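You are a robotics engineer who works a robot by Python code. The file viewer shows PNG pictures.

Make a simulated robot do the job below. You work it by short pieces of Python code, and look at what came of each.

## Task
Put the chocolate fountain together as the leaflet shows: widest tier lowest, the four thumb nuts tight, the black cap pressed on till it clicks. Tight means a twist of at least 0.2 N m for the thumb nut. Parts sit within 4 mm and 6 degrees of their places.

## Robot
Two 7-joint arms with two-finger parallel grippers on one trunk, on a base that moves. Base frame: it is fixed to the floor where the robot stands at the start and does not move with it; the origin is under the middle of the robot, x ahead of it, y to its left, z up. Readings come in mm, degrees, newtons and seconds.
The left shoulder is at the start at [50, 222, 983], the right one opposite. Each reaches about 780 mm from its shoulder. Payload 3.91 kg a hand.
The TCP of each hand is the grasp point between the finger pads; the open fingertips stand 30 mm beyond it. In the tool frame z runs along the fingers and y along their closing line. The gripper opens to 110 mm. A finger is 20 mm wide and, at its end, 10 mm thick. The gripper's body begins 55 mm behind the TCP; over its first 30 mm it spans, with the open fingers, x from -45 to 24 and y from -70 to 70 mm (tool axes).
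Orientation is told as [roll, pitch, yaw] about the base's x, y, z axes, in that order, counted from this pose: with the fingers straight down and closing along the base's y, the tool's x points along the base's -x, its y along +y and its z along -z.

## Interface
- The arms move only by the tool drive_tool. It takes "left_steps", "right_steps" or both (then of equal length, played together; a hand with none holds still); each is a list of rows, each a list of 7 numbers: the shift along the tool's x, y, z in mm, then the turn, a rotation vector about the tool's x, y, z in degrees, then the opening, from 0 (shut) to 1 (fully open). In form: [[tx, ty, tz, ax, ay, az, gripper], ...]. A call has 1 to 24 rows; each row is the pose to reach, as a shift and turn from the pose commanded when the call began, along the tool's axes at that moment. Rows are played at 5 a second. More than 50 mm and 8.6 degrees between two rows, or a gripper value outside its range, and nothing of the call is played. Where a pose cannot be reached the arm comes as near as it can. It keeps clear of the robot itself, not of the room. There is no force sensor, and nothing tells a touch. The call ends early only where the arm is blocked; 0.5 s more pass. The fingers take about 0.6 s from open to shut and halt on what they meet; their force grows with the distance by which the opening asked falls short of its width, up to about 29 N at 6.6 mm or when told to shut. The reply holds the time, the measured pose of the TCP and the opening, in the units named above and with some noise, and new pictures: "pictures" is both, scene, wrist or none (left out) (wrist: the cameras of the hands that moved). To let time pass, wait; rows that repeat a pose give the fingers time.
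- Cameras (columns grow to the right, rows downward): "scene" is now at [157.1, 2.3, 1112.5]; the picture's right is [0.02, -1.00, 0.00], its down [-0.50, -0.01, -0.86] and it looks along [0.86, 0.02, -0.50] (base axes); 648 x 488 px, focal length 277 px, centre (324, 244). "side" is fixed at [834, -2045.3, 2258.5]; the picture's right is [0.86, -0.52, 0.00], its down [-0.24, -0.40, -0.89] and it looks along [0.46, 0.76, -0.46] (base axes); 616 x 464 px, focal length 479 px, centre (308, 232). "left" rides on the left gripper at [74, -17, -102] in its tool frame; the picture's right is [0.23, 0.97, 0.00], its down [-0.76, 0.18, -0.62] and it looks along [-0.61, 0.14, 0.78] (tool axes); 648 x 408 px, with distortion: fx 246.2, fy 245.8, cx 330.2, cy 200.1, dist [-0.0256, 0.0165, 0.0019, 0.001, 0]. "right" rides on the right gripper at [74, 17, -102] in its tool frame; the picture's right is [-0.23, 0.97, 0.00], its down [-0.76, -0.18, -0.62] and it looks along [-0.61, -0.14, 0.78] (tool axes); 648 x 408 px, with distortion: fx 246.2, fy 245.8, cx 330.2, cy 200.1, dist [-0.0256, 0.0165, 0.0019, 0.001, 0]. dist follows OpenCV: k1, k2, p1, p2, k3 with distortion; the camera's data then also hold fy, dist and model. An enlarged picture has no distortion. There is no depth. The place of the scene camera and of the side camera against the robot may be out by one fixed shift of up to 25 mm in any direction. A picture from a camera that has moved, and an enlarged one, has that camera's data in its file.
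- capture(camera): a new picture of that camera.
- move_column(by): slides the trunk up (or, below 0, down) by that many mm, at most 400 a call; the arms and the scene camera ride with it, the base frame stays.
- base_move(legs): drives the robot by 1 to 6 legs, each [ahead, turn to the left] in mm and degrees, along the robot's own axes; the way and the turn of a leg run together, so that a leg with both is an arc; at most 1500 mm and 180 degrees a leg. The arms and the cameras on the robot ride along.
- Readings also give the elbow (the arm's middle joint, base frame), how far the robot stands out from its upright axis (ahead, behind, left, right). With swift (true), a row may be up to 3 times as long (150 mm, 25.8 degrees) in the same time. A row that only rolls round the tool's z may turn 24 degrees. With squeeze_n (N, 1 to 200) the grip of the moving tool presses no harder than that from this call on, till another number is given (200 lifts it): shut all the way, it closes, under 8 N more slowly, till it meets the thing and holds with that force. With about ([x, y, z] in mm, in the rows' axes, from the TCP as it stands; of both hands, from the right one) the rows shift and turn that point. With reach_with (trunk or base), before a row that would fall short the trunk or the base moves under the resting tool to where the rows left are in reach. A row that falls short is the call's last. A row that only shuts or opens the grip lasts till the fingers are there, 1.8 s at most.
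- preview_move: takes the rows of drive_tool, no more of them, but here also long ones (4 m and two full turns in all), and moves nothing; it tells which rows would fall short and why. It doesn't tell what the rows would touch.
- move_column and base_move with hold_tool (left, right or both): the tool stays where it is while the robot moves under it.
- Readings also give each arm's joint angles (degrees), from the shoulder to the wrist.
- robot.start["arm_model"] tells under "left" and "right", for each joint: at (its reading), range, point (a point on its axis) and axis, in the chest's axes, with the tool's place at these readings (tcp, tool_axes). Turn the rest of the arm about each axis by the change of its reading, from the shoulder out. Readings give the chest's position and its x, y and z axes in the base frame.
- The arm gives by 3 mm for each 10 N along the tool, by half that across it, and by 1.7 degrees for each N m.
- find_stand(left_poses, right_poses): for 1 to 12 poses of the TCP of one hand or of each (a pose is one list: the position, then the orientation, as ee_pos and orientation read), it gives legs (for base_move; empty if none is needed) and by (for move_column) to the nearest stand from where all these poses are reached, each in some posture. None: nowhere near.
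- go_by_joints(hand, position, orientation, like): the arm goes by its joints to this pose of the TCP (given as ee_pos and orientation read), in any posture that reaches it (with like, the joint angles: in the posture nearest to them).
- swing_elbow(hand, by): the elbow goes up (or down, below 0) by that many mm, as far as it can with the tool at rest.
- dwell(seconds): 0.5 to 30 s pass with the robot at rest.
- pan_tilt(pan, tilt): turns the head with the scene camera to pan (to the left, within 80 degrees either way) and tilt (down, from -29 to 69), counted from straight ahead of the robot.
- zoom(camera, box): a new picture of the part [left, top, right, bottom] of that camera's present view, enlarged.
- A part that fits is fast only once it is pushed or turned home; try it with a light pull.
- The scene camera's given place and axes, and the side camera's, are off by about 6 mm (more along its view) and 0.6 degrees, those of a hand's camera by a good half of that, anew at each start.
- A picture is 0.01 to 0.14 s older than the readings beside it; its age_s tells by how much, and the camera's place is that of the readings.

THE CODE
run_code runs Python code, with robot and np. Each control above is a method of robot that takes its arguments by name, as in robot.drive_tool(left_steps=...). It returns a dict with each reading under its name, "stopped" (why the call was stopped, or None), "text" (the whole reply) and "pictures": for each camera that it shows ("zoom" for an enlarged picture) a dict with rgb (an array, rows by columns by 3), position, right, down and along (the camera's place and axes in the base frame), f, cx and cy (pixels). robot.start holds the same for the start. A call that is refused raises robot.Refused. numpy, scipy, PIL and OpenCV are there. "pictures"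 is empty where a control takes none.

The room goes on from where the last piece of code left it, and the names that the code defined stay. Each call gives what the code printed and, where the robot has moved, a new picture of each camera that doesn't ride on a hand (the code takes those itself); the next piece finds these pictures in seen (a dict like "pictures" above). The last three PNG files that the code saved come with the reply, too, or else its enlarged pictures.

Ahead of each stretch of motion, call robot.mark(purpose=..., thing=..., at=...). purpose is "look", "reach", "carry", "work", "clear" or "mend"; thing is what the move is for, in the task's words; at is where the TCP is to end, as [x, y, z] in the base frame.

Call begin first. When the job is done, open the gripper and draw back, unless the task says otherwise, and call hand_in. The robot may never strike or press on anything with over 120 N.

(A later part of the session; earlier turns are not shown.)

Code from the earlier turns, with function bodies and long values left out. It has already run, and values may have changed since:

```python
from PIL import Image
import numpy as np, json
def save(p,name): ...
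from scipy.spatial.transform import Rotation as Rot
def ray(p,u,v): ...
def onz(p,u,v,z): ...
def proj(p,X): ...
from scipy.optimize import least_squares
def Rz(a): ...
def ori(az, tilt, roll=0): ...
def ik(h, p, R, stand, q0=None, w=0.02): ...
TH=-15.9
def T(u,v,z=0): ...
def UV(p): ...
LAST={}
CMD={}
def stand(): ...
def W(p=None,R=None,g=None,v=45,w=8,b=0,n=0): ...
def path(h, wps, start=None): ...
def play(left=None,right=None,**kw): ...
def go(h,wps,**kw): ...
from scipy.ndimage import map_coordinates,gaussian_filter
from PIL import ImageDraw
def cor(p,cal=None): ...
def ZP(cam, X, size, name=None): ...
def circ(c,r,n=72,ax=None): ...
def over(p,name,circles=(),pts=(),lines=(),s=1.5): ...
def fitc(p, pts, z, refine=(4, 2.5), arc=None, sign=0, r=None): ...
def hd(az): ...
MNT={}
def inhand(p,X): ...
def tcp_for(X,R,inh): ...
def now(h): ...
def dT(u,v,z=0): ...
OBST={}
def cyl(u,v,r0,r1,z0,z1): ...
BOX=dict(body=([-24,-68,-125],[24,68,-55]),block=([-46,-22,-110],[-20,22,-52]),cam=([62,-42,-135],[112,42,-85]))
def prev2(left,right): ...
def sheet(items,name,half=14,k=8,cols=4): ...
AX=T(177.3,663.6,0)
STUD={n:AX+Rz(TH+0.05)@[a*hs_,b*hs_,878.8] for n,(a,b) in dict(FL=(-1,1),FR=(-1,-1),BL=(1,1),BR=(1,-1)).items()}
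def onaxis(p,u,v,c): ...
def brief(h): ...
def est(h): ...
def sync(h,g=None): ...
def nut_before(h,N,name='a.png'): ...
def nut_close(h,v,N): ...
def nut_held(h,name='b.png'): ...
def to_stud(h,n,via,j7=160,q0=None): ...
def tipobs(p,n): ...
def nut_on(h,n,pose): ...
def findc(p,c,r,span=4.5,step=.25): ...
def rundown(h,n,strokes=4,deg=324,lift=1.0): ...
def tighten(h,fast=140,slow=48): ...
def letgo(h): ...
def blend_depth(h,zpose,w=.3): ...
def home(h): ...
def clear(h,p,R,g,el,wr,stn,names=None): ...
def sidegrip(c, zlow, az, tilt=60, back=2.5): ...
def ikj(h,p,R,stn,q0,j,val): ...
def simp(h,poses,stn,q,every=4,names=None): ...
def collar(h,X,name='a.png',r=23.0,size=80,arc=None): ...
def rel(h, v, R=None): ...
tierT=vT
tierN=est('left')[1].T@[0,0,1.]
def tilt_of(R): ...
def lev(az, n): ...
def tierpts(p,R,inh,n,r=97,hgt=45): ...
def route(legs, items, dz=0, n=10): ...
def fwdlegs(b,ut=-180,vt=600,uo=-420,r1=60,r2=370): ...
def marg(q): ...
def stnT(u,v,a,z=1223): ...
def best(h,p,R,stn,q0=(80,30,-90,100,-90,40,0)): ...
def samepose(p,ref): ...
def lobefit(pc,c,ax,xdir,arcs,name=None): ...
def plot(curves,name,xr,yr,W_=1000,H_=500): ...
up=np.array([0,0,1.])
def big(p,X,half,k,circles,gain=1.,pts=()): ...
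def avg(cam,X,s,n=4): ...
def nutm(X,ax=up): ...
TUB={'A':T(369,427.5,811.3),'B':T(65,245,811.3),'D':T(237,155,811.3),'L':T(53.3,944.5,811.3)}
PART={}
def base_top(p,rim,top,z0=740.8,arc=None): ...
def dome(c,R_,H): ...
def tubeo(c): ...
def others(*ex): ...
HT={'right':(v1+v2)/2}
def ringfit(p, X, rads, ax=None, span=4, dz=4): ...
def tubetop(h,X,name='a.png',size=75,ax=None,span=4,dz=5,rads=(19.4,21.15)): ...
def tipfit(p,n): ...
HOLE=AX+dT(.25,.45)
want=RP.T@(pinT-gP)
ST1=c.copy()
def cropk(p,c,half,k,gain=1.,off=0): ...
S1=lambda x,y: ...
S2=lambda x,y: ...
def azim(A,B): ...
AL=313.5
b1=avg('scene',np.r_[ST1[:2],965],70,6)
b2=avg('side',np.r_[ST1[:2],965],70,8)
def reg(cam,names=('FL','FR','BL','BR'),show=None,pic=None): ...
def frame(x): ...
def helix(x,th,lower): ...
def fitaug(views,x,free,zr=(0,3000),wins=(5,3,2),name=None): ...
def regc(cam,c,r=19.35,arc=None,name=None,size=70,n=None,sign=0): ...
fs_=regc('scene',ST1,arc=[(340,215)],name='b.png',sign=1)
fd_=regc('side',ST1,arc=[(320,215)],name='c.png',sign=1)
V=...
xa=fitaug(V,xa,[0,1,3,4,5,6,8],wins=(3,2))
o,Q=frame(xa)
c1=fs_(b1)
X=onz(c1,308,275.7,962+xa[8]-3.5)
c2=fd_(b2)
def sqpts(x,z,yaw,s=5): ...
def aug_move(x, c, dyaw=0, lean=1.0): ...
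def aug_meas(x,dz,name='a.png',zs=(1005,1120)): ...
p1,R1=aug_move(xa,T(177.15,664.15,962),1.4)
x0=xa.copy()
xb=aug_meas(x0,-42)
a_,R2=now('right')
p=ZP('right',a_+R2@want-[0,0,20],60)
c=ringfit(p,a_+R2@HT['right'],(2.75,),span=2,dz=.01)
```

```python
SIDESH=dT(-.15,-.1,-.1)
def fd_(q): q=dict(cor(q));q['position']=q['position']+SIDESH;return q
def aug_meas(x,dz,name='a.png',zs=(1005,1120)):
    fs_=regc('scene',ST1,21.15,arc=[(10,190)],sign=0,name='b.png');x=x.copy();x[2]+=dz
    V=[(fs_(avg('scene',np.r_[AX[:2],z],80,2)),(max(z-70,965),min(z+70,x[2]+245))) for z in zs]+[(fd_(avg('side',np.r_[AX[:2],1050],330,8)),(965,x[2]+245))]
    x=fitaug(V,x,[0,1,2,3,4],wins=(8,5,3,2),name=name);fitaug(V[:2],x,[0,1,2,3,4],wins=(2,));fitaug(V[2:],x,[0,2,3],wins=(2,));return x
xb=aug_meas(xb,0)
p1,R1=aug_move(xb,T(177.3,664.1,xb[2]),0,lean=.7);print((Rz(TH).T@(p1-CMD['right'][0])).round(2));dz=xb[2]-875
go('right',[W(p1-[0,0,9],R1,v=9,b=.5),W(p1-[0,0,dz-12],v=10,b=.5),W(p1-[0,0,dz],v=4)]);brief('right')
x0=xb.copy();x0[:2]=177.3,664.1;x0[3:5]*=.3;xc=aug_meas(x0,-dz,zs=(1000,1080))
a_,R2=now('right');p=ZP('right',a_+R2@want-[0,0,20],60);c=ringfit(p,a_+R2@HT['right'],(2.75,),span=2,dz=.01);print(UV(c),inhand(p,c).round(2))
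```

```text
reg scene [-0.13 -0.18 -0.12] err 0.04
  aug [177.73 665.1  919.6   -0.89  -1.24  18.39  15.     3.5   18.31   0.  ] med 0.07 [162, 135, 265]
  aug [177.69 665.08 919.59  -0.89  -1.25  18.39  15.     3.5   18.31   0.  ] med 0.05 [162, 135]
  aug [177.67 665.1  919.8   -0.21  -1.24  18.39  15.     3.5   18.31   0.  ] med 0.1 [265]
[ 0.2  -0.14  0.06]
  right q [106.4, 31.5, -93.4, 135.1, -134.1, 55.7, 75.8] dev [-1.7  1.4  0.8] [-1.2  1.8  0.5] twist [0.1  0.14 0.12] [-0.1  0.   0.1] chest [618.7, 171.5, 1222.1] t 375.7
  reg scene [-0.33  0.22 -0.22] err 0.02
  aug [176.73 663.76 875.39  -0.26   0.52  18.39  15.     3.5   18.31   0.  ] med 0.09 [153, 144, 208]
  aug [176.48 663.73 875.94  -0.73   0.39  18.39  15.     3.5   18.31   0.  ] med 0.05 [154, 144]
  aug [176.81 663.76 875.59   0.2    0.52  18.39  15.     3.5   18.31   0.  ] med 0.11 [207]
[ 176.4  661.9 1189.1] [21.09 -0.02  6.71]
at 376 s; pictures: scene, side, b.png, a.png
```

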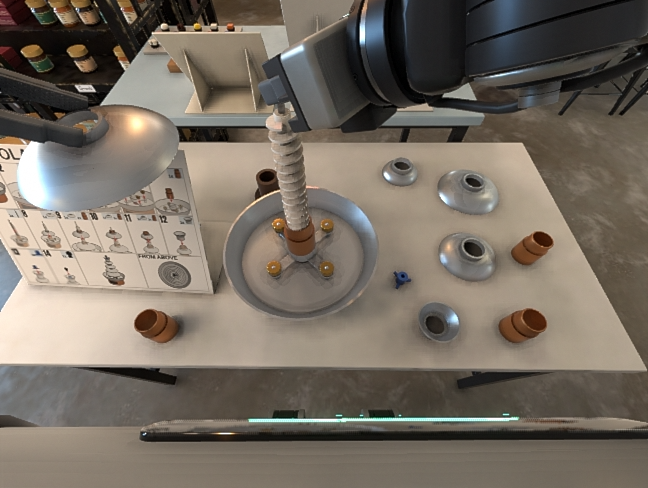

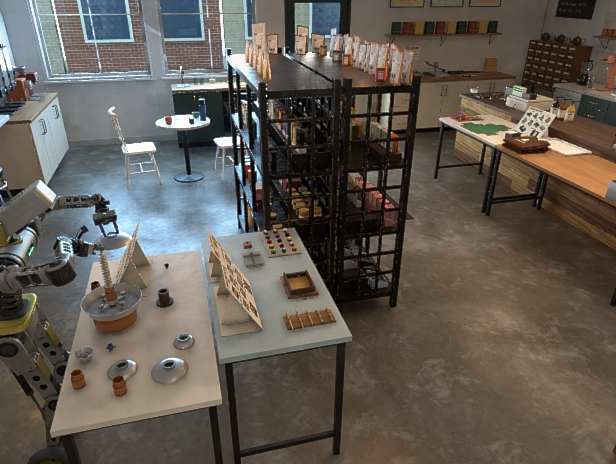

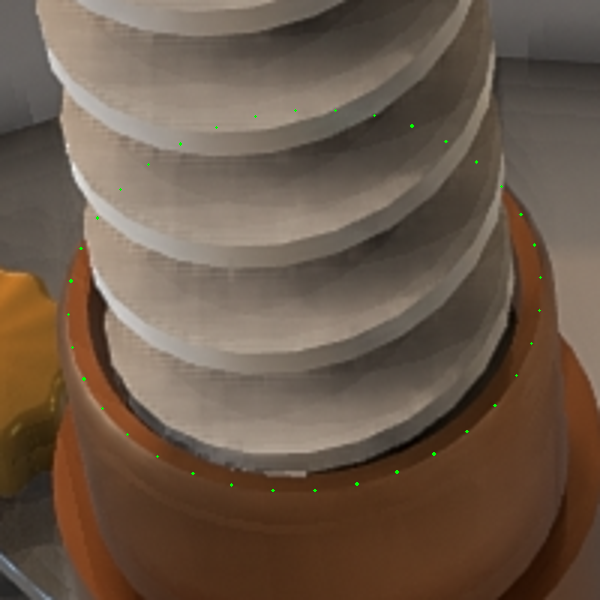

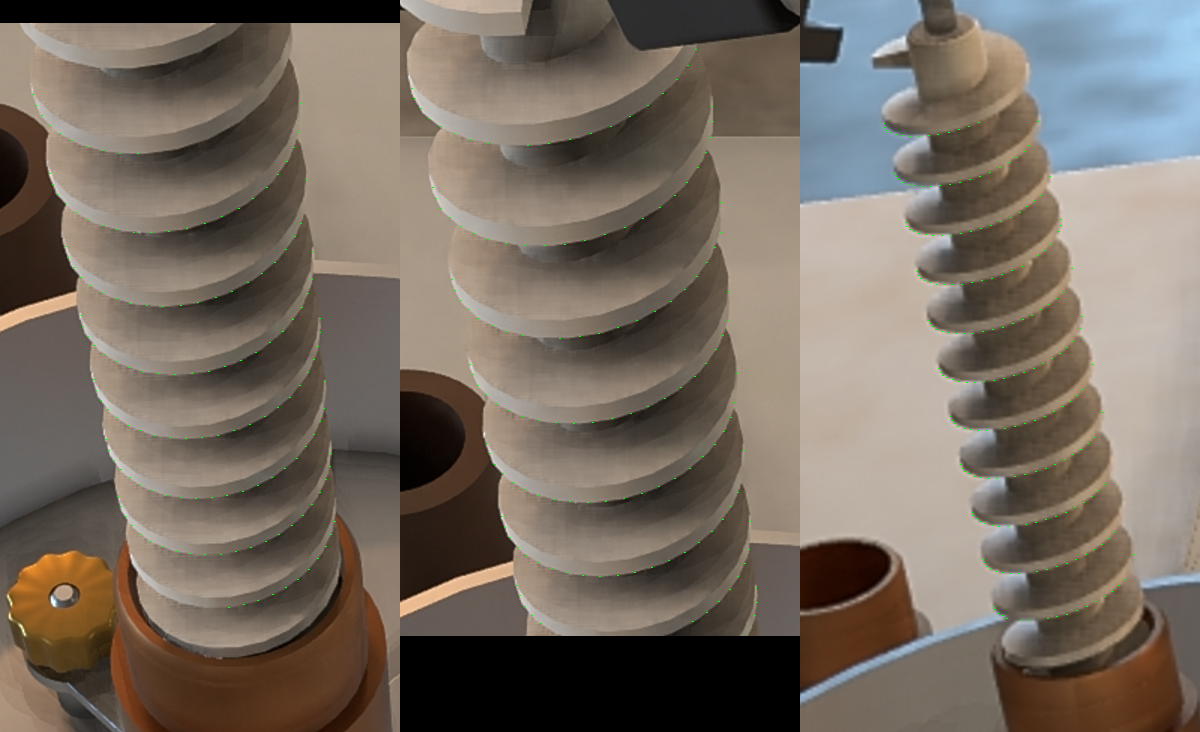

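```python
p1=CMD['right'][0]+dT(.6,.2)
go('right',[W(p1-[0,0,2],v=2.2,b=.5),W(p1-[0,0,7],v=2.5,b=.5),W(p1-[0,0,15.5],v=4)]);brief('right')
x0=xc.copy();x0[:2]=177.3,664.0;xe=aug_meas(x0,-14,zs=(1000,1070))
a_,R2=now('right');p=ZP('right',a_+R2@want-[0,0,20],60);c=ringfit(p,a_+R2@HT['right'],(2.75,),span=2,dz=.01);print(UV(c),inhand(p,c).round(2));save(p,'c.png')
```

```text
right q [105.1, 31.2, -95.2, 135.4, -137.6, 55.5, 77.2] dev [-1.2  2.5  1.1] [-2.2  1.8  2.1] twist [ 0.04 -0.05  0.27] [-0.  -0.2  0.1] chest [618.3, 172.1, 1220.8] t 377.2
  reg scene [-0.29  0.2  -0.19] err 0.03
  aug [177.79 664.33 861.26  -1.07   0.41  18.39  15.     3.5   18.31   0.  ] med 0.09 [156, 139, 191]
  aug [177.56 664.32 861.81  -1.55   0.24  18.39  15.     3.5   18.31   0.  ] med 0.06 [157, 139]
  aug [177.84 664.33 861.44  -0.66   0.41  18.39  15.     3.5   18.31   0.  ] med 0.09 [191]
[ 177.1  663.2 1173.9] [21.14 -0.01  6.73]
at 377 s; pictures: scene, side, b.png, a.png, c.png
```

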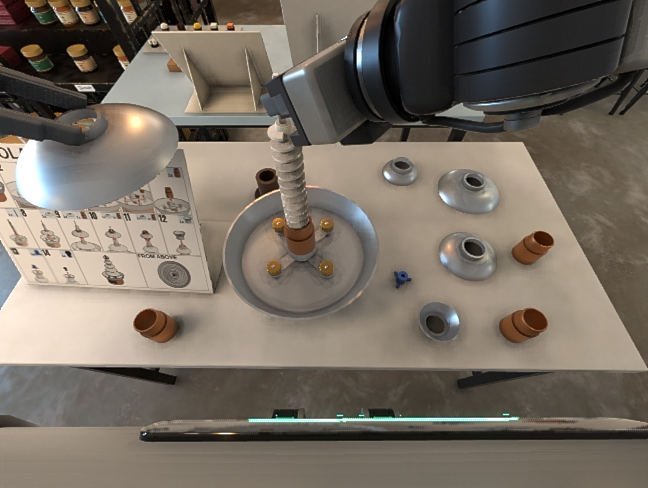

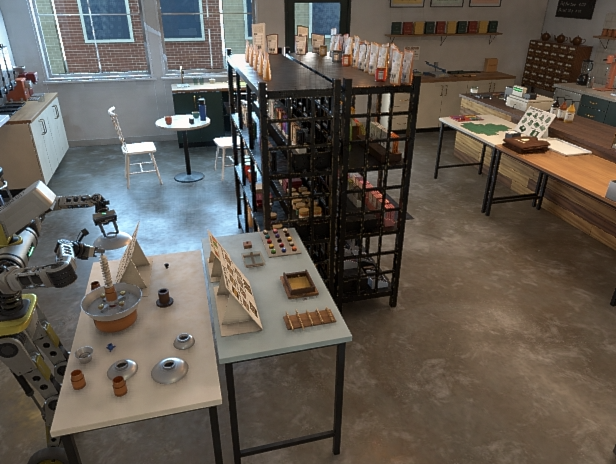

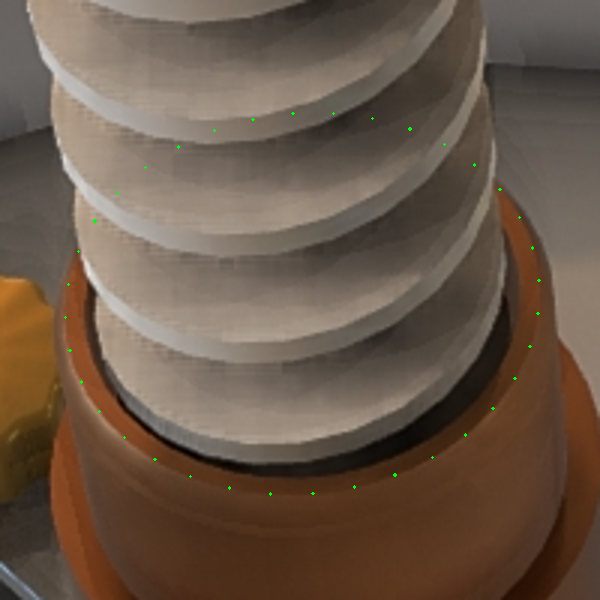

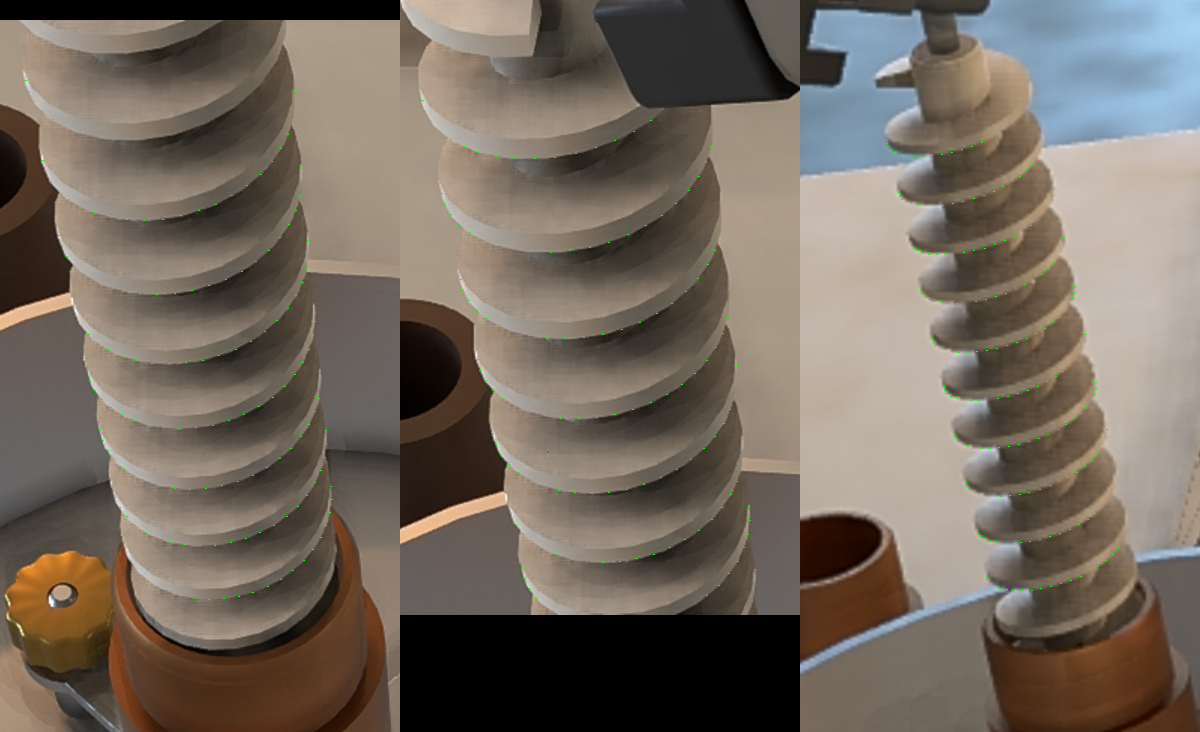

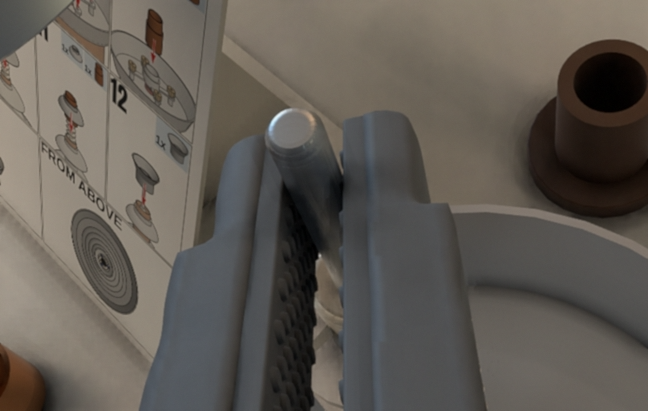

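```python
PINZ=861.3+AL;OBST['stand']=OBST.pop('auger');OBST['aug']=np.vstack([cyl(177.3,664,18.5,18.5,951,1120),cyl(177.3,664,9,4,1120,PINZ)]);held=OBST.pop('held')
sync('left');sync('right');p0,R0,_=CMD['right']
for azp,tl_ in((-15,55),(0,55),(15,55),(25,55),(10,45)):
    gP,RP=sidegrip(PART['t2'][0],PART['t2'][0][2]-8.8,azp,tl_,2.5);pre=gP+[0,0,7]
    ps=[(p0,R0,.3)]+path('right',[W(p0-R0[:,2]*50*[1,1,.3],g=.4,v=25,b=1),W(gP+[0,0,75]-hd(TH+azp)*25,RP,.68,v=46,b=1.5),W(pre,v=24)],start=(p0,R0,.3))
    print('==',azp,tl_,len(ps));q,o=simp('right',ps,stand(),LAST['right_joint angles'],every=4,names=others('aug','t2'))
pl0,Rl0,_=CMD['left']
for az in(-65,-80,-95):
    Rq=lev(TH+az,tierN);c=lambda z:tcp_for([*AX[:2],z],Rq,tierT)
    ps=path('left',[W(pl0+[0,0,115]+dT(0,-50),v=30,b=2),W(c(1236),Rq,v=36,b=1),W(c(937),v=30)]);print('== left',az,len(ps));simp('left',ps,stand(),LAST['left_joint angles'],every=4,names=others('stack','aug'));simp('left',ps,stand(),LAST['left_joint angles'],every=0,names=['aug'])
```

```text
== -15 55 18
  0 [ 105.   31.  -95.  136. -138.   56.   77.] 0.0 el [ 112.  242. 1287.] (184, 'stack', 'f2')
  2 [  94.   40.  -84.  143. -135.   62.   69.] 4.0 el [  96.  202. 1239.] (183, 'stack', 'f2')
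  3 [  73.   43.  -70.  143. -139.   70.   58.] 8.3 el [  80.  190. 1161.] (163, 'stack', 'f2')
  4 [  60.   47.  -62.  143. -145.   71.   53.] 5.0 el [  48.  173. 1119.] (144, 'stack', 'f2')
  8 [  39.   59.  -57.  129. -163.   58.   60.] 0.0 el [ -28.  129. 1098.] (133, 'bowl', 'f2')
  9 [  13.   41.  -23.  122. -163.   62.   34.] 2.0 el [ -74.  187. 1000.] (143, 'bowl', 'body')
  10 [  13.   41.  -22.  115. -163.   58.   35.] 7.3 el [ -74.  185. 1002.] (147, 'bowl', 'body')
  11 [  17.   45.  -27.  107. -163.   53.   41.] 12.5 el [ -61.  173. 1018.] (148, 't3', 'block')
  12 [  32.   53.  -48.   97. -163.   48.   58.] 16.8 el [ -29.  149. 1064.] (127, 't3', 'block')
  13 [  83.   50. -121.   88. -163.   44.  104.] 18.0 el [  60.  163. 1184.] (110, 'tubeD', 'body')
  14 [  92.   36. -146.   80. -163.   39.  128.] 16.6 el [ 104.  213. 1211.] (97, 'tubeD', 'body')
  15 [  88.   34. -146.   73. -163.   36.  129.] 18.3 el [ 109.  223. 1194.] (86, 'tubeD', 'body')
  16 [  84.   31. -146.   66. -163.   34.  131.] 19.2 el [ 114.  236. 1176.] (76, 'tubeD', 'body')
  17 [  80.   28. -146.   59. -163.   31.  133.] 19.5 el [ 116.  249. 1156.] (66, 'tubeD', 'body')
 worst (66, 'tubeD', 'body', 17)
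== 0 55 18
  0 [ 105.   31.  -95.  136. -138.   56.   77.] 0.0 el [ 112.  242. 1287.] (184, 'stack', 'f2')
  2 [  94.   40.  -85.  143. -135.   62.   68.] 3.9 el [  96.  201. 1240.] (183, 'stack', 'f2')
  3 [  74.   44.  -70.  143. -137.   68.   57.] 7.5 el [  76.  184. 1165.] (163, 'stack', 'f2')
  4 [  62.   50.  -64.  143. -142.   66.   52.] 3.3 el [  44.  161. 1133.] (146, 'stack', 'f2')
  8 [  47.   66.  -65.  128. -156.   45.   56.] 0.0 el [ -35.  112. 1132.] (133, 'bowl', 'f2')
  12 [  39.   61.  -62.   97. -163.   32.   60.] 0.0 el [ -33.  125. 1102.] (130, 't3', 'block')
  16 [  36.   45.  -56.   66. -163.   20.   51.] 0.0 el [  -4.  178. 1047.] (70, 'tubeD', 'block')
  17 [  36.   41.  -56.   59. -163.   16.   49.] 0.0 el [   5.  193. 1039.] (62, 'tubeD', 'wrist')
 worst (62, 'tubeD', 'wrist', 17)
== 15 55 18
  0 [ 105.   31.  -95.  136. -138.   56.   77.] 0.0 el [ 112.  242. 1287.] (184, 'stack', 'f2')
  2 [  94.   41.  -85.  143. -135.   61.   68.] 3.8 el [  95.  201. 1241.] (184, 'stack', 'f2')
  3 [  76.   46.  -72.  143. -136.   64.   56.] 6.4 el [  72.  178. 1173.] (164, 'stack', 'f2')
  4 [  69.   54.  -71.  143. -140.   59.   53.] 0.8 el [  39.  148. 1159.] (147, 'stack', 'f2')
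  8 [  56.   70.  -75.  125. -147.   34.   47.] 0.0 el [ -38.  102. 1159.] (135, 'bowl', 'f2')
  12 [  54.   66.  -81.   93. -143.   14.   42.] 0.0 el [ -27.  112. 1142.] (125, 'tubeD', 'block')
  16 [  59.   50.  -98.   58. -136.   -4.   43.] 0.0 el [  34.  163. 1111.] (64, 'tubeD', 'block')
  17 [  58.   45. -102.   50. -136.   -8.   46.] 0.0 el [  47.  183. 1099.] (49, 'tubeD', 'wrist')
 worst (49, 'tubeD', 'wrist', 17)
== 25 55 18
  0 [ 105.   31.  -95.  136. -138.   56.   77.] 0.0 el [ 112.  242. 1287.] (184, 'stack', 'f2')
  2 [  95.   41.  -85.  143. -135.   61.   68.] 3.6 el [  94.  199. 1242.] (184, 'stack', 'f2')
  3 [  78.   47.  -74.  143. -135.   62.   56.] 5.4 el [  70.  173. 1181.] (165, 'stack', 'f2')
  4 [  73.   56.  -76.  143. -139.   55.   53.] 0.0 el [  36.  143. 1173.] (148, 'stack', 'f2')
  8 [  64.   72.  -83.  123. -138.   27.   38.] 0.0 el [ -40.   99. 1174.] (136, 'bowl', 'f2')
  12 [ 59.  67. -86.  88. -84.  10. -20.] 0.0 el [ -24.  111. 1151.] (125, 'tubeD', 'block')
  16 [ 40.  45. -55.  49. -57.  25. -70.] 0.0 el [  10.  179. 1059.] (64, 'tubeD', 'neck')
  17 [ 41.  38. -51.  39. -54.  28. -78.] 0.0 el [  25.  205. 1045.] (48, 'tubeD', 'wrist')
 worst (48, 'tubeD', 'wrist', 17)
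== 10 45 18
  0 [ 105.   31.  -95.  136. -138.   56.   77.] 0.0 el [ 112.  242. 1287.] (184, 'stack', 'f2')
  2 [  96.   41.  -86.  143. -135.   61.   69.] 3.4 el [  95.  201. 1245.] (183, 'stack', 'f2')
  3 [  81.   46.  -76.  143. -135.   64.   59.] 4.6 el [  75.  176. 1191.] (164, 'stack', 'f2')
  4 [  77.   54.  -78.  143. -139.   59.   57.] 0.0 el [  46.  149. 1181.] (147, 'stack', 'f2')
  8 [  68.   68.  -84.  125. -141.   40.   49.] 0.0 el [ -22.  107. 1174.] (135, 'bowl', 'f2')
  12 [  64.   64.  -89.   93. -132.   25.   39.] 0.0 el [  -8.  117. 1156.] (138, 'tubeD', 'block')
  16 [  63.   48.  -98.   60. -107.   12.   18.] 0.0 el [  46.  169. 1121.] (87, 'tubeD', 'block')
  17 [ 59.  44. -95.  52. -95.  11.   3.] 0.0 el [  52.  185. 1103.] (79, 'tubeD', 'block')
 worst (79, 'tubeD', 'block', 17)
== left -65 20
  0 [ 96.  90. -87. 108. -41.  66. -60.] 0.0 el [-144. 1116. 1224.] (149, 'leaflet', 'f2')
  4 [106.  82. -81. 114. -46.  66. -37.] 0.0 el [-104. 1111. 1241.] (229, 'leaflet', 'f2')
  8 [112.  65. -84. 126. -65.  50.  -2.] 0.0 el [ -29. 1081. 1277.] (278, 'leaflet', 'body')
  12 [103.  64. -94. 134. -86.  36.   6.] 0.0 el [ -20. 1080. 1252.] (200, 'leaflet', 'body')
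  16 [  86.   63. -103.  133. -112.   24.   11.] 0.0 el [ -12. 1078. 1206.] (128, 'leaflet', 'body')
  19 [  70.   59. -103.  125. -129.   17.   15.] 0.0 el [  -7. 1068. 1160.] (84, 'bowl', 'block')
 worst (84, 'bowl', 'block', 19)
  19 [  70.   59. -103.  125. -129.   17.   15.] 0.0 el [  -7. 1068. 1160.] (0, 'aug', 'f1')
 worst (0, 'aug', 'f1', 11)
== left -80 20
  0 [ 96.  90. -87. 108. -41.  66. -60.] 0.0 el [-144. 1116. 1224.] (149, 'leaflet', 'f2')
  4 [106.  81. -81. 112. -44.  67. -39.] 0.0 el [-100. 1109. 1242.] (229, 'leaflet', 'f2')
  8 [108.  62. -83. 118. -50.  55. -25.] 0.0 el [ -15. 1075. 1272.] (270, 'leaflet', 'block')
  12 [ 98.  62. -90. 124. -60.  42. -29.] 0.0 el [  -9. 1076. 1242.] (198, 'leaflet', 'body')
  16 [ 84.  61. -99. 123. -69.  30. -39.] 0.0 el [  -4. 1073. 1201.] (114, 'leaflet', 'body')
  19 [  72.   58. -101.  116.  -69.   23.  -50.] 0.0 el [   3. 1062. 1162.] (72, 'leaflet', 'body')
 worst (72, 'leaflet', 'body', 19)
  19 [  72.   58. -101.  116.  -69.   23.  -50.] 0.0 el [   3. 1062. 1162.] (0, 'aug', 'f1')
 worst (0, 'aug', 'f1', 11)
== left -95 20
  0 [ 96.  90. -87. 108. -41.  66. -60.] 0.0 el [-144. 1116. 1224.] (149, 'leaflet', 'f2')
  4 [105.  80. -81. 110. -42.  69. -42.] 0.0 el [ -95. 1108. 1243.] (229, 'leaflet', 'f2')
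  8 [104.  57. -81. 109. -39.  64. -43.] 0.0 el [   7. 1062. 1268.] (265, 'leaflet', 'block')
  12 [ 94.  57. -87. 114. -46.  54. -51.] 0.0 el [  15. 1061. 1233.] (191, 'leaflet', 'block')
  16 [ 81.  56. -94. 113. -51.  45. -63.] 0.0 el [  16. 1059. 1192.] (111, 'leaflet', 'block')
  19 [ 70.  53. -96. 106. -52.  40. -74.] 0.0 el [  20. 1048. 1154.] (52, 'leaflet', 'wrist')
 worst (52, 'leaflet', 'wrist', 19)
  19 [ 70.  53. -96. 106. -52.  40. -74.] 0.0 el [  20. 1048. 1154.] (0, 'aug', 'f1')
 worst (0, 'aug', 'f1', 11)
at 377 s; pictures: none, as the robot has not moved
```

```python
def leave(h,back,upz,g): 
    p0,R0,_=CMD[h];f=R0[:,2]*[1,1,0];f/=np.linalg.norm(f);return p0-f*back+[0,0,upz]
for azp,tl_ in((-10,57),(5,57),(20,57),(32,57)):
    gP,RP=sidegrip(TUB['D'],751,azp,tl_,5);pre=gP-RP[:,2]*7
    ps=[(p0,R0,.35)]+path('right',[W(leave('right',28,12,.4)+hd(TH-42)*4,g=.45,v=16,b=.7),W(T(215,480,1090),ori(TH+45,58,180),.6,v=46,b=2),W(gP-RP[:,2]*70+[0,0,35],RP,.7,v=46,b=1.5),W(pre,v=26)],start=(p0,R0,.35))
    print('==',azp,tl_,len(ps));q,o=simp('right',ps,stand(),LAST['right_joint angles'],every=4,names=others('aug','tubeD'));simp('right',ps[:6],stand(),LAST['right_joint angles'],every=1 if azp<0 else 0,names=['aug'])
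for t in(55,57,60):
    p_,R_=sidegrip(AX,1000,60,t,2.5);Q=(OBST['aug']-p_)@R_;Qc=(Q-MNT['right'][0])@MNT['right'][1]
    print(t,'cam',np.linalg.norm(np.maximum(np.maximum([-16,-16,-34]-Qc,Qc-[16,16,3]),0),axis=1).min().round(),'body',np.linalg.norm(np.maximum(np.maximum(BOX['body'][0]-Q,Q-BOX['body'][1]),0),axis=1).min().round())
```

```text
== -10 57 19
  0 [ 105.   31.  -95.  136. -138.   56.   77.] 0.0 el [ 112.  242. 1287.] (184, 'stack', 'f2')
  4 [ 102.   55. -102.  142. -138.   44.   65.] 0.0 el [  39.  143. 1256.] (160, 'stack', 'f2')
  8 [  87.   82. -112.  140. -162.   33.   66.] 0.0 el [ -82.   83. 1211.] (142, 'bowl', 'f2')
  12 [ -39.   47.   12.  128. -163.   32.   32.] 0.0 el [-252.  148. 1055.] (98, 'tubeB', 'block')
  16 [ -29.   30.   13.  105. -162.   24.   18.] 0.0 el [-252.  218.  988.] (29, 'tubeB', 'block')
  18 [ -20.   30.    8.   92. -163.   19.   16.] 0.0 el [-215.  223.  973.] (19, 't3', 'f2')
 worst (19, 't3', 'f2', 18)
  0 [ 105.   31.  -95.  136. -138.   56.   77.] 0.0 el [ 112.  242. 1287.] (12, 'aug', 'f2')
  1 [ 106.   34.  -94.  138. -136.   56.   77.] 0.0 el [ 104.  229. 1290.] (14, 'aug', 'f2')
  2 [ 106.   38.  -95.  141. -135.   55.   75.] 0.0 el [  93.  210. 1288.] (16, 'aug', 'f2')
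  3 [ 104.   47.  -98.  142. -137.   51.   71.] 0.0 el [  70.  176. 1272.] (24, 'aug', 'f2')
  4 [ 102.   55. -102.  142. -138.   44.   65.] 0.0 el [  39.  143. 1256.] (44, 'aug', 'f2')
  5 [ 101.   63. -106.  141. -138.   38.   58.] 0.0 el [   8.  120. 1244.] (80, 'aug', 'f2')
 worst (12, 'aug', 'f2', 0)
== 5 57 20
  0 [ 105.   31.  -95.  136. -138.   56.   77.] 0.0 el [ 112.  242. 1287.] (184, 'stack', 'f2')
  4 [ 102.   55. -102.  142. -138.   44.   65.] 0.0 el [  39.  143. 1256.] (160, 'stack', 'f2')
  8 [  91.   84. -114.  139. -155.   27.   57.] 0.0 el [ -90.   81. 1213.] (145, 'bowl', 'f2')
  10 [ 113.   96. -146.  134. -163.   20.   56.] 6.8 el [-152.   76. 1198.] (159, 'bowl', 'f2')
  11 [ 111.  101. -146.  129. -163.   16.   53.] 11.5 el [-178.   78. 1189.] (134, 'tubeB', 'block')
  12 [ 108.  104. -146.  124. -163.   12.   52.] 17.7 el [-195.   81. 1185.] (104, 'tubeB', 'block')
  13 [ 106.  106. -146.  119. -163.    8.   53.] 25.7 el [-204.   83. 1185.] (77, 'tubeB', 'block')
  14 [ 105.  106. -146.  113. -163.    5.   55.] 36.2 el [-204.   82. 1187.] (61, 'tubeB', 'block')
  15 [ 103.  103. -146.  109. -163.    4.   60.] 48.6 el [-191.   80. 1192.] (52, 'tubeB', 'body')
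  16 [ 100.   98. -146.  105. -163.    3.   64.] 59.4 el [-165.   77. 1199.] (43, 'tubeB', 'body')
  17 [  98.   91. -146.  101. -163.    3.   69.] 70.3 el [-132.   76. 1205.] (36, 'tubeB', 'body')
  19 [ -20.   54.  -12.   86. -163.    1.   36.] 0.0 el [-183.  135. 1046.] (18, 't3', 'f2')
 worst (18, 't3', 'f2', 19)
  5 [ 101.   63. -106.  141. -138.   38.   58.] 0.0 el [   7.  119. 1244.] (80, 'aug', 'f2')
 worst (12, 'aug', 'f2', 0)
== 20 57 20
  0 [ 105.   31.  -95.  136. -138.   56.   77.] 0.0 el [ 112.  242. 1287.] (184, 'stack', 'f2')
  4 [ 102.   55. -102.  142. -138.   44.   65.] 0.0 el [  39.  143. 1256.] (160, 'stack', 'f2')
  8 [  94.   85. -116.  137. -144.   23.   45.] 0.0 el [ -95.   80. 1215.] (148, 'bowl', 'f2')
  12 [ 104.  100. -144.  118. -160.   -0.   46.] 0.0 el [-177.   78. 1195.] (110, 'tubeB', 'block')
  16 [  81.   83. -146.   90. -107.  -32.    7.] 0.0 el [ -96.   81. 1197.] (57, 'tubeB', 'body')
  19 [  68.   66. -143.   76.  -94.  -41.    7.] 0.0 el [ -26.  109. 1157.] (22, 't3', 'f2')
 worst (22, 't3', 'f2', 19)
  5 [ 101.   64. -106.  141. -138.   38.   58.] 0.0 el [   7.  119. 1244.] (81, 'aug', 'f2')
 worst (12, 'aug', 'f2', 0)
== 32 57 20
  0 [ 105.   31.  -95.  136. -138.   56.   77.] 0.0 el [ 112.  242. 1287.] (184, 'stack', 'f2')
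  4 [ 102.   55. -102.  142. -138.   44.   65.] 0.0 el [  39.  143. 1256.] (160, 'stack', 'f2')
  8 [  97.   85. -118.  135. -134.   20.   34.] 0.0 el [ -96.   80. 1217.] (151, 'bowl', 'f2')
  12 [ 110.  100. -146.  113.  -29.   13.  -88.] 0.0 el [-174.   77. 1191.] (117, 'tubeB', 'block')
  16 [  80.   80. -145.   80.   47.   39. -153.] 0.0 el [ -84.   83. 1194.] (79, 'tubeB', 'body')
  19 [  64.   65. -139.   66.   63.   45. -157.] 0.0 el [ -24.  112. 1147.] (28, 't3', 'f2')
 worst (28, 't3', 'f2', 19)
  5 [ 101.   64. -106.  141. -138.   38.   58.] 0.0 el [   7.  119. 1244.] (81, 'aug', 'f2')
 worst (12, 'aug', 'f2', 0)
55 cam 34.0 body 30.0
57 cam 38.0 body 33.0
60 cam 43.0 body 37.0
at 377 s; pictures: none, as the robot has not moved
```

```python
def simq(h,poses,q=None,stn=None,names=None,show=4,g=None):
    stn=stn or stand();q=np.array(LAST[h+'_joint angles'] if q is None else q,float);worst=(999,);step=0;me=0;mm=999;m6=999
    for i,(p,R,g_) in enumerate(poses):
        q2,e,el,wr=ik(h,p,R,stn,q,w=0.01);step=max(step,abs(q2-q).max());q=q2;me=max(me,e);mm=min(mm,marg(q));m6=min(m6,abs(q[5]));worst=min(worst,(*clear(h,p,R,max(g_,g or 0),el,wr,stn,names),i))
        if show and i%show==0: print('   ',i,q.astype(int),e,UV(el).round())
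    print('  n',len(poses),'end',q.astype(int),'el',UV(el).round(),'err',me,'step',step,'margin',mm,'min j6',m6,'clear',worst);return q
for azp,azv in((35,55),(45,60),(55,70),(45,75)):
    gP,RP=sidegrip(TUB['D'],751,azp,55,5);pre=gP-RP[:,2]*7
    ps=[(p0,R0,.35)]+path('right',[W(leave('right',28,12,.4)+hd(TH-42)*4,g=.45,v=16,b=.7),W(T(250,480,1090),ori(TH+azv,57,180),.6,v=46,b=2),W(gP-RP[:,2]*70+[0,0,35],RP,.7,v=46,b=1.5),W(pre,v=26)],start=(p0,R0,.35))
    print('==',azp,azv);q=simq('right',ps,names=others('aug','tubeD'),show=4)
    gQ,RQ=sidegrip(AX,1200,80,55,5)
    ps2=path('right',[W(gP+[0,0,110],v=35,b=2),W(T(230,470,1200),ori(TH+72,55,180),v=46,b=2),W(gQ,RQ,v=40,b=1),W(gQ-[0,0,250],v=40)],start=(gP,RP,.47));simq('right',ps2,q,names=others('aug','tubeD','stack'),show=5)
```

```text
== 35 55
    0 [ 105   31  -95  136 -138   56   77] 0.0 [ 112.  242. 1287.]
    4 [ 105   55 -104  137 -130   36   55] 0.0 [  41.  146. 1265.]
    8 [ 105   77 -122  125  -93   17   -5] 0.0 [ -58.   90. 1232.]
    12 [ 102   94 -136  111  -29   17  -86] 0.0 [-142.   76. 1206.]
    16 [  86   83 -145   82   34   36 -143] 0.0 [ -96.   80. 1201.]
    20 [  65   65 -138   65   55   44 -153] 0.0 [ -24.  112. 1149.]
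  n 21 end [  65   65 -138   65   55   44 -153] el [ -24.  112. 1149.] err 0 step 23.0 margin 1.0 min j6 15.0 clear (30, 't3', 'f2', 20)
    0 [  73   70 -140   72   50   39 -150] 0.0 [ -37.  101. 1174.]
    5 [ 105   93 -130  107  -39   27  -74] 0.0 [-139.   76. 1208.]
    10 [ 118   77 -115  120  -54   40  -37] 0.0 [ -64.   89. 1252.]
    15 [ 126   46 -110  119  -52   31  -17] 0.0 [  38.  175. 1344.]
    20 [ 114   32 -121  122  -97   11   18] 0.0 [ 100.  238. 1320.]
  n 24 end [  85   33 -113  115 -127   15   25] el [ 113.  231. 1192.] err 0 step 36.0 margin 1.0 min j6 8.0 clear (54, 't3', 'f2', 0)
== 45 60
    0 [ 105   31  -95  136 -138   56   77] 0.0 [ 112.  242. 1287.]
    4 [ 106   55 -105  136 -126   33   50] 0.0 [  37.  144. 1268.]
    8 [  95   77 -111  121  -72   22  -30] 0.0 [ -56.   89. 1221.]
    12 [  81   90 -114  104  -22   27  -95] 0.0 [-124.   76. 1210.]
    16 [  65   81 -120   71   16   46 -132] 0.0 [ -87.   83. 1185.]
    20 [  53   65 -117   54   29   50 -139] 0.0 [ -34.  114. 1127.]
  n 21 end [  53   65 -117   54   29   50 -139] el [ -34.  114. 1127.] err 0 step 30.0 margin 4.0 min j6 22.0 clear (37, 't3', 'f2', 20)
    0 [  59   70 -119   63   24   45 -136] 0.0 [ -46.  101. 1152.]
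    5 [  87   90 -113  102  -31   35  -85] 0.0 [-124.   76. 1212.]
    10 [ 104   78 -100  118  -55   44  -38] 0.0 [ -61.   89. 1237.]
    15 [116  48 -99 119 -61  37 -10] 0.0 [  50.  169. 1312.]
    20 [ 108   34 -113  122  -97   17   15] 0.0 [ 102.  227. 1292.]
  n 24 end [  83   34 -111  115 -124   17   21] el [ 111.  228. 1185.] err 0 step 14.0 margin 22.0 min j6 17.0 clear (57, 't3', 'f2', 0)
== 55 70
    0 [ 105   31  -95  136 -138   56   77] 0.0 [ 112.  242. 1287.]
    4 [ 108   56 -108  133 -117   28   38] 0.0 [  34.  142. 1272.]
    8 [ 82  76 -96 114 -54  33 -53] 0.0 [ -48.   92. 1207.]
    12 [ 67  86 -98  96 -24  40 -98] 0.0 [-104.   78. 1203.]
    16 [  51   76 -101   60    1   58 -126] 0.0 [ -74.   90. 1162.]
    20 [  44   60  -99   40    7   61 -131] 0.0 [ -30.  128. 1099.]
  n 21 end [  44   60  -99   40    7   61 -131] el [ -30.  128. 1099.] err 0 step 37.0 margin 4.0 min j6 25.0 clear (44, 't3', 'f2', 20)
    0 [  48   67 -100   52    4   56 -128] 0.0 [ -42.  111. 1128.]
    5 [ 70  88 -95  96 -29  44 -90] 0.0 [-110.   78. 1208.]
    10 [ 90  78 -84 117 -56  48 -39] 0.0 [ -58.   89. 1222.]
    15 [104  49 -85 119 -70  44  -5] 0.0 [  62.  168. 1275.]
    20 [ 94  38 -98 122 -99  29  11] 0.0 [ 104.  214. 1236.]
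  n 24 end [  77   36 -104  115 -119   21   12] el [ 102.  222. 1161.] err 0 step 12.0 margin 22.0 min j6 21.0 clear (62, 't3', 'f2', 0)
== 45 75
    0 [ 105   31  -95  136 -138   56   77] 0.0 [ 112.  242. 1287.]
    4 [ 108   56 -108  132 -110   26   30] 0.0 [  32.  140. 1271.]
    8 [ 81  75 -94 113 -52  35 -56] 0.0 [ -47.   93. 1204.]
    12 [ 67  88 -99 101 -23  35 -97] 0.0 [-116.   77. 1206.]
    16 [  52   82 -104   71   11   46 -129] 0.0 [ -95.   83. 1179.]
    20 [  45   66 -103   54   19   48 -135] 0.0 [ -46.  112. 1119.]
  n 21 end [  45   66 -103   54   19   48 -135] el [ -46.  112. 1119.] err 0 step 41.0 margin 4.0 min j6 26.0 clear (37, 't3', 'f2', 20)
    0 [  50   71 -104   63   15   44 -131] 0.0 [ -58.  100. 1144.]
    5 [ 71  90 -97 102 -31  35 -85] 0.0 [-124.   76. 1213.]
    10 [ 90  78 -84 118 -59  46 -36] 0.0 [ -59.   88. 1222.]
    15 [104  48 -85 119 -70  44  -5] 0.0 [  62.  168. 1275.]
    20 [ 95  38 -99 122 -99  28  11] 0.0 [ 104.  214. 1238.]
  n 24 end [  78   35 -104  115 -119   21   12] el [ 103.  222. 1161.] err 0 step 12.0 margin 22.0 min j6 21.0 clear (57, 't3', 'f2', 0)
at 377 s; pictures: none, as the robot has not moved
```

```python
gP,RP=sidegrip(TUB['D'],751,52,55,5);pre=gP-RP[:,2]*7
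pr=[(p0,R0,.35)]+path('right',[W(leave('right',28,12,.4)+hd(TH-42)*4,g=.45,v=16,b=.7),W(T(255,480,1090),ori(TH+62,57,180),.6,v=40,b=2),W(gP-RP[:,2]*70+[0,0,35],RP,.7,v=46,b=1.5),W(pre,v=26)],start=(p0,R0,.35))
q=simq('right',pr,names=others('aug','tubeD'),show=2);simq('right',pr,names=['tubeD'],show=0);simq('right',pr,names=['aug'],show=0)
Rq=lev(TH-78,tierN);c=lambda z:tcp_for([*AX[:2],z],Rq,tierT)
pl=[tuple(CMD['left'])]*2+path('left',[W(pl0+[0,0,128]+dT(0,-30),v=26,b=2),W(c(1243),Rq,v=28,b=1.5),W(c(1200),v=14)])
simq('left',pl,names=others('stack'),g=.48,show=0)
for i,((a,A,_),(b,B,g)) in enumerate(zip(pl,pr)):
    tp=tierpts(a,A,tierT,tierN);OBST['tmp']=tp;cl=clear('right',b,B,g,b-B[:,2]*400,b-B[:,2]*200,stand(),['tmp']);print(i,UV(a+A@tierT).round(),cl[0],round(np.linalg.norm(tp-np.r_[AX[:2],PINZ],axis=1).min()),end=' | ')
OBST.pop('tmp');print();prev2(pl,pr)
```

```text
0 [ 105   31  -95  136 -138   56   77] 0.0 [ 112.  242. 1287.]
    2 [ 106   38  -95  140 -135   54   75] 0.0 [  93.  210. 1289.]
    4 [ 106   53 -104  136 -127   35   53] 0.0 [  45.  150. 1270.]
    6 [ 106   63 -112  126  -96   22    9] 0.0 [   7.  121. 1256.]
    8 [  94   73 -106  120  -70   25  -30] 0.0 [ -34.   97. 1223.]
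    10 [  84   82 -104  115  -51   26  -59] 0.0 [ -83.   82. 1210.]
    12 [  76   87 -105  105  -29   31  -88] 0.0 [-109.   78. 1208.]
    14 [  69   87 -108   90  -12   40 -111] 0.0 [-110.   78. 1202.]
    16 [  60   81 -109   69    3   52 -125] 0.0 [ -86.   84. 1183.]
    18 [  53   73 -109   56   11   58 -131] 0.0 [ -60.   96. 1152.]
    20 [  49   66 -108   49   14   57 -133] 0.0 [ -39.  112. 1125.]
  n 22 end [  47   62 -107   45   16   57 -134] el [ -30.  122. 1109.] err 0 step 26.0 margin 4.0 min j6 22.0 clear (42, 't3', 'f2', 21)
  n 22 end [  47   62 -107   45   16   57 -134] el [ -30.  122. 1109.] err 0 step 26.0 margin 4.0 min j6 22.0 clear (13, 'tubeD', 'f2', 20)
  n 22 end [  47   62 -107   45   16   57 -134] el [ -30.  122. 1109.] err 0 step 26.0 margin 4.0 min j6 22.0 clear (12, 'aug', 'f2', 0)
  n 18 end [103  61 -83 122 -57  49 -20] el [  -6. 1071. 1259.] err 0 step 5.0 margin 22.0 min j6 49.0 clear (28, 'aug', 'f2', 17)
0 [ 194.  904. 1115.] 139 178 | 1 [ 194.  904. 1115.] 152 178 | 2 [ 194.  898. 1140.] 150 159 | 3 [ 194.  892. 1166.] 155 143 | 4 [ 194.  886. 1191.] 175 129 | 5 [ 194.  877. 1214.] 203 118 | 6 [ 193.  864. 1230.] 231 104 | 7 [ 191.  844. 1240.] 257 86 | 8 [ 189.  819. 1243.] 278 63 | 9 [ 187.  791. 1243.] 298 39 | 10 [ 185.  763. 1243.] 320 23 | 11 [ 183.  735. 1243.] 338 34 | 12 [ 181.  707. 1243.] 316 54 | 13 [ 179.  683. 1241.] 299 67 | 14 [ 178.  669. 1235.] 289 61 | 15 [ 177.  664. 1225.] 286 50 | 16 [ 177.  664. 1212.] 288 38 | 17 [ 177.  664. 1200.] 290 25 | 
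every row is in reach
at 377 s; pictures: scene, side
```

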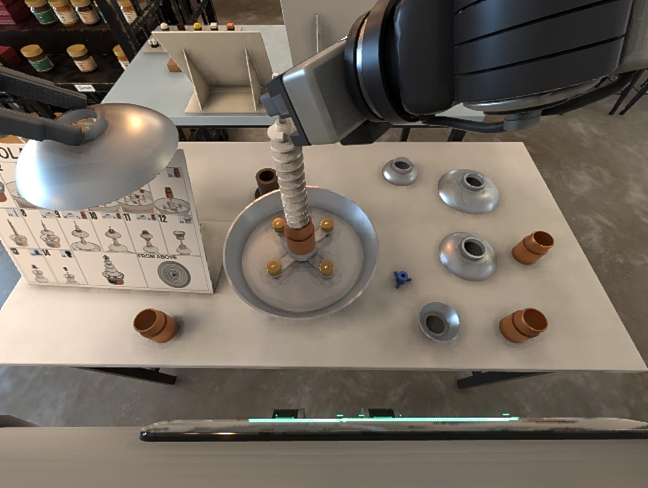

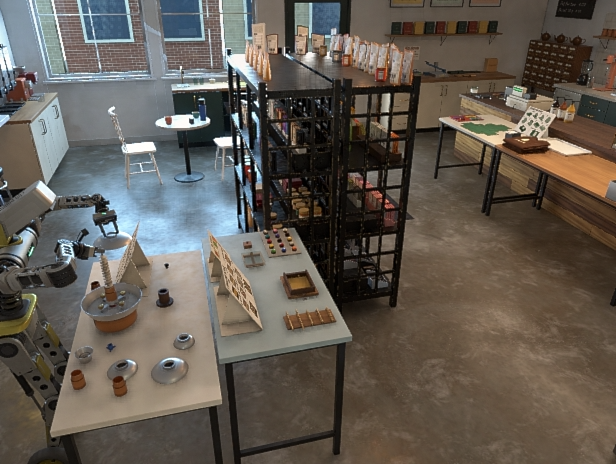

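```python
a_,R_=now('left');v=collar('left',a_+R_@tierT,'a.png')
assert np.linalg.norm(v-tierT)<1.5
pl=[tuple(CMD['left'])]*2+path('left',[W(pl0+[0,0,128]+dT(0,-30),v=26,b=2),W(c(1243),Rq,v=28,b=1.5),W(c(1144),v=15)]);print(len(pl),len(pr))
robot.mark(purpose='carry',thing='widest tier',at=c(937).round().tolist());play(left=pl,right=pr);brief('left');brief('right')
want=RP.T@(TUB['D']-gP);vR=tubetop('right',TUB['D'],'a.png',span=6,dz=4);print(want)
ZP('left',np.r_[AX[:2],1140],90,'b.png');ZP('side',np.r_[AX[:2],1060],330,'c.png')
```

```text
collar [ 194.6  904.2 1115.2] r 23.06 0.023 in hand [-4.01 -0.04 22.48]
22 22
  left q [99.2, 63.0, -90.3, 125.6, -61.1, 41.8, -25.0] dev [ 1.8 -0.5  0.6] [1.3 1.1 1.9] twist [-0.1   0.28 -0.16] [ 0.   0.3 -0. ] chest [617.4, 171.4, 1222.8] t 383.0
  right q [48.4, 61.1, -110.5, 44.6, 18.3, 57.7, -134.9] dev [-2.3 -0.3 -0.8] [0.4 0.2 0.1] twist [ 0.07  0.13 -0.04] [-0.1  0.  -0.3] chest [617.4, 171.4, 1222.8] t 383.0
  top [235.  156.4 812.1] in hand [38.24  2.96 -2.06]
[36.52698609 -0.         -8.68241933]
at 383 s; pictures: scene, side, a.png, b.png, c.png
```

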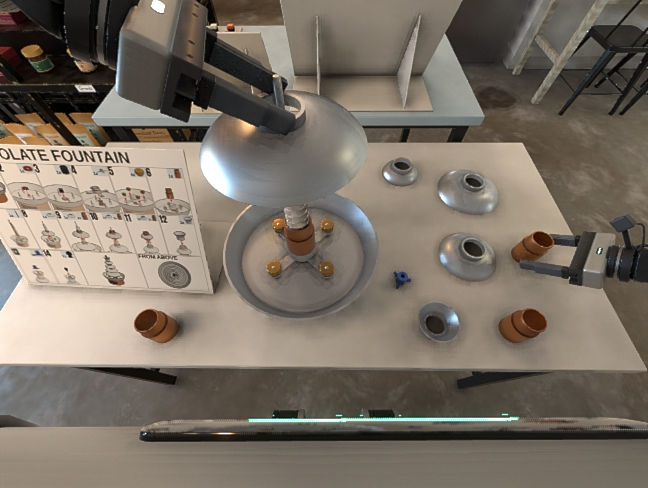

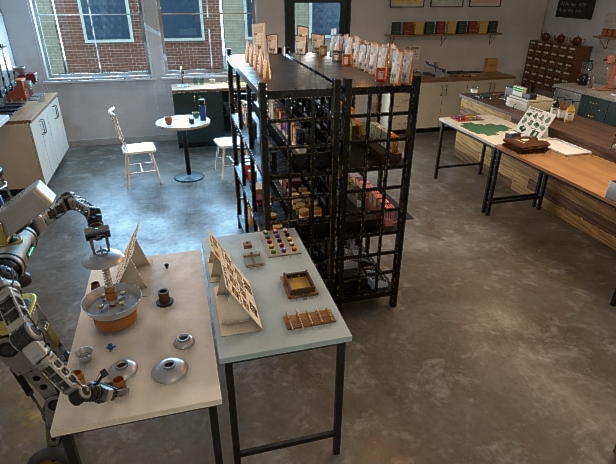

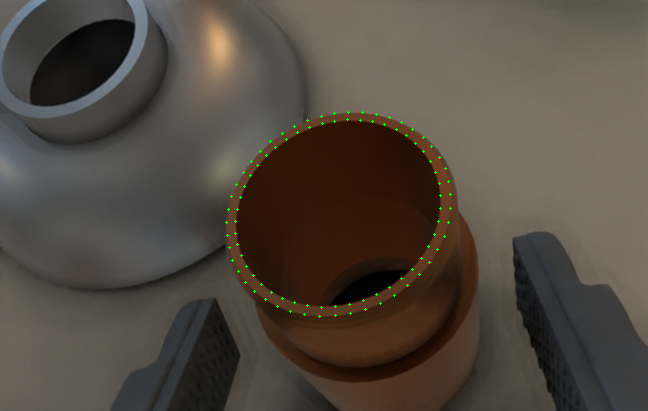

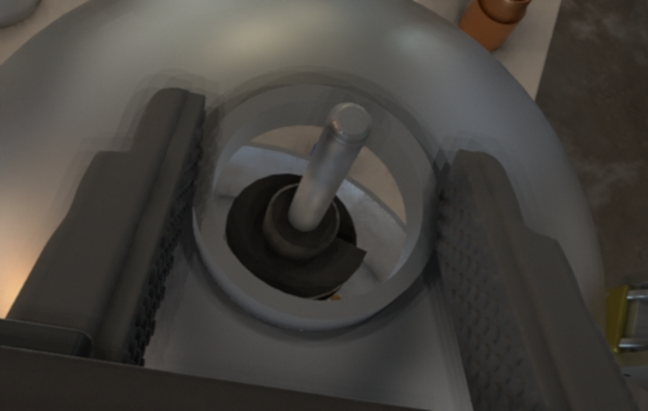

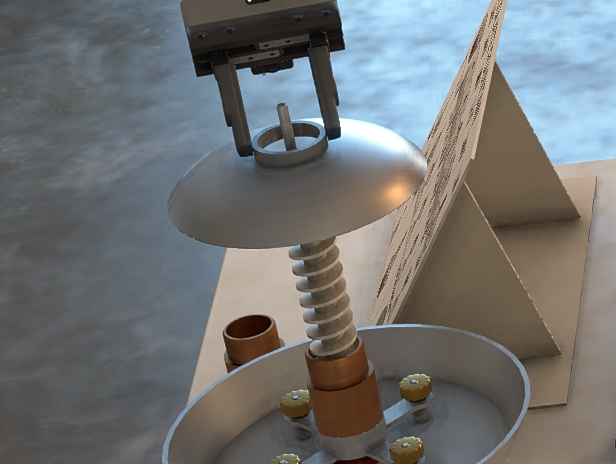

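```python
def ring2(c,rads,views,span=4,dz=3,name=None,ax=None,arcs=None):
    # centre of concentric level circles from several pictures, by edge strength
    e=circ([0,0,0],1,72,ax);VV=[]
    for p in views:
        pc=cor(p);VV.append((pc,gaussian_filter(p['rgb'].astype(float),(.9,.9,0)),((np.array(c)-pc['position'])@pc['along'])/pc['f']))
    def score(Cs,k_):
        s=0
        for pc,im,px in VV:
            for r in rads:
                def samp(rr):
                    uv=proj(pc,(Cs[:,None]+rr*e).reshape(-1,3));return np.stack([map_coordinates(im[...,k],[uv[:,1]-.5,uv[:,0]-.5],order=1,mode='nearest') for k in range(3)],1).reshape(len(Cs),72,3)
                dd=min(max(k_*px,k_*.12),.9);s=s+np.sqrt(np.minimum(np.linalg.norm(samp(r+dd)-samp(r-dd),axis=2),25)).mean(1)
        return s
    c=np.array(c,float)
    for sp,sz,n,m,k_ in((span,dz,15,9,3),(span/5,dz/3,9,9,2),(span/20,dz/10,7,7,1.3)):
        G=np.linspace(-sp,sp,n);Cs=np.array([c+[a,b,k] for a in G for b in G for k in np.linspace(-sz,sz,m)]);c=Cs[np.argmax(score(Cs,k_))]
    if name: Image.fromarray(np.hstack([big(pc,c,int(max(rads)*1.5/px)+4,1,[]) [:1,:0] if False else np.array(Image.fromarray(big(pc,c,int(max(rads)*1.4/px)+4,600/(2*(int(max(rads)*1.4/px)+4)),[(c,r,up if ax is None else ax) for r in rads],gain=1.2)).resize((600,600))) for pc,im,px in VV])).save(name)
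    print('  ring',UV(c));return c
def two(X,s=70): return [cor(avg('scene',X,s,2)),fd_(avg('side',X,s,5))]
a_,R_=est('left');X=a_+R_@tierT;print(UV(X));vw=two(X);cC=ring2(X,(23,27),vw,name='a.png');pT=ring2(np.r_[AX[:2],PINZ],(2.75,),[cor(avg('scene',np.r_[AX[:2],PINZ],40,2)),fd_(avg('side',np.r_[AX[:2],PINZ],40,6))],span=6,dz=1,name='b.png')
p=ZP('left',X,90);c1=ringfit(p,np.r_[pT[:2],PINZ-49],(7.9,9.),span=5,dz=.01);c2=ringfit(p,pT,(2.75,),span=5,dz=.01);a2,R2=p['tcp'];print('core - collar',(Rz(TH).T@(c1-a2-R2@tierT)).round(1),'pin - collar',(Rz(TH).T@(c2-a2-R2@tierT)).round(1));over(p,'c.png',circles=[(c1,9),(c2,2.75)],s=1)
```

```text
[ 178.6  664.3 1145.2]
  ring [ 177.2  666.5 1144.4]
  ring [ 177.8  664.6 1174.7]
core - collar [  1.1  -1.3 -18. ] pin - collar [ 0.7 -1.3 31.3]
at 383 s; pictures: a.png, b.png, c.png
```

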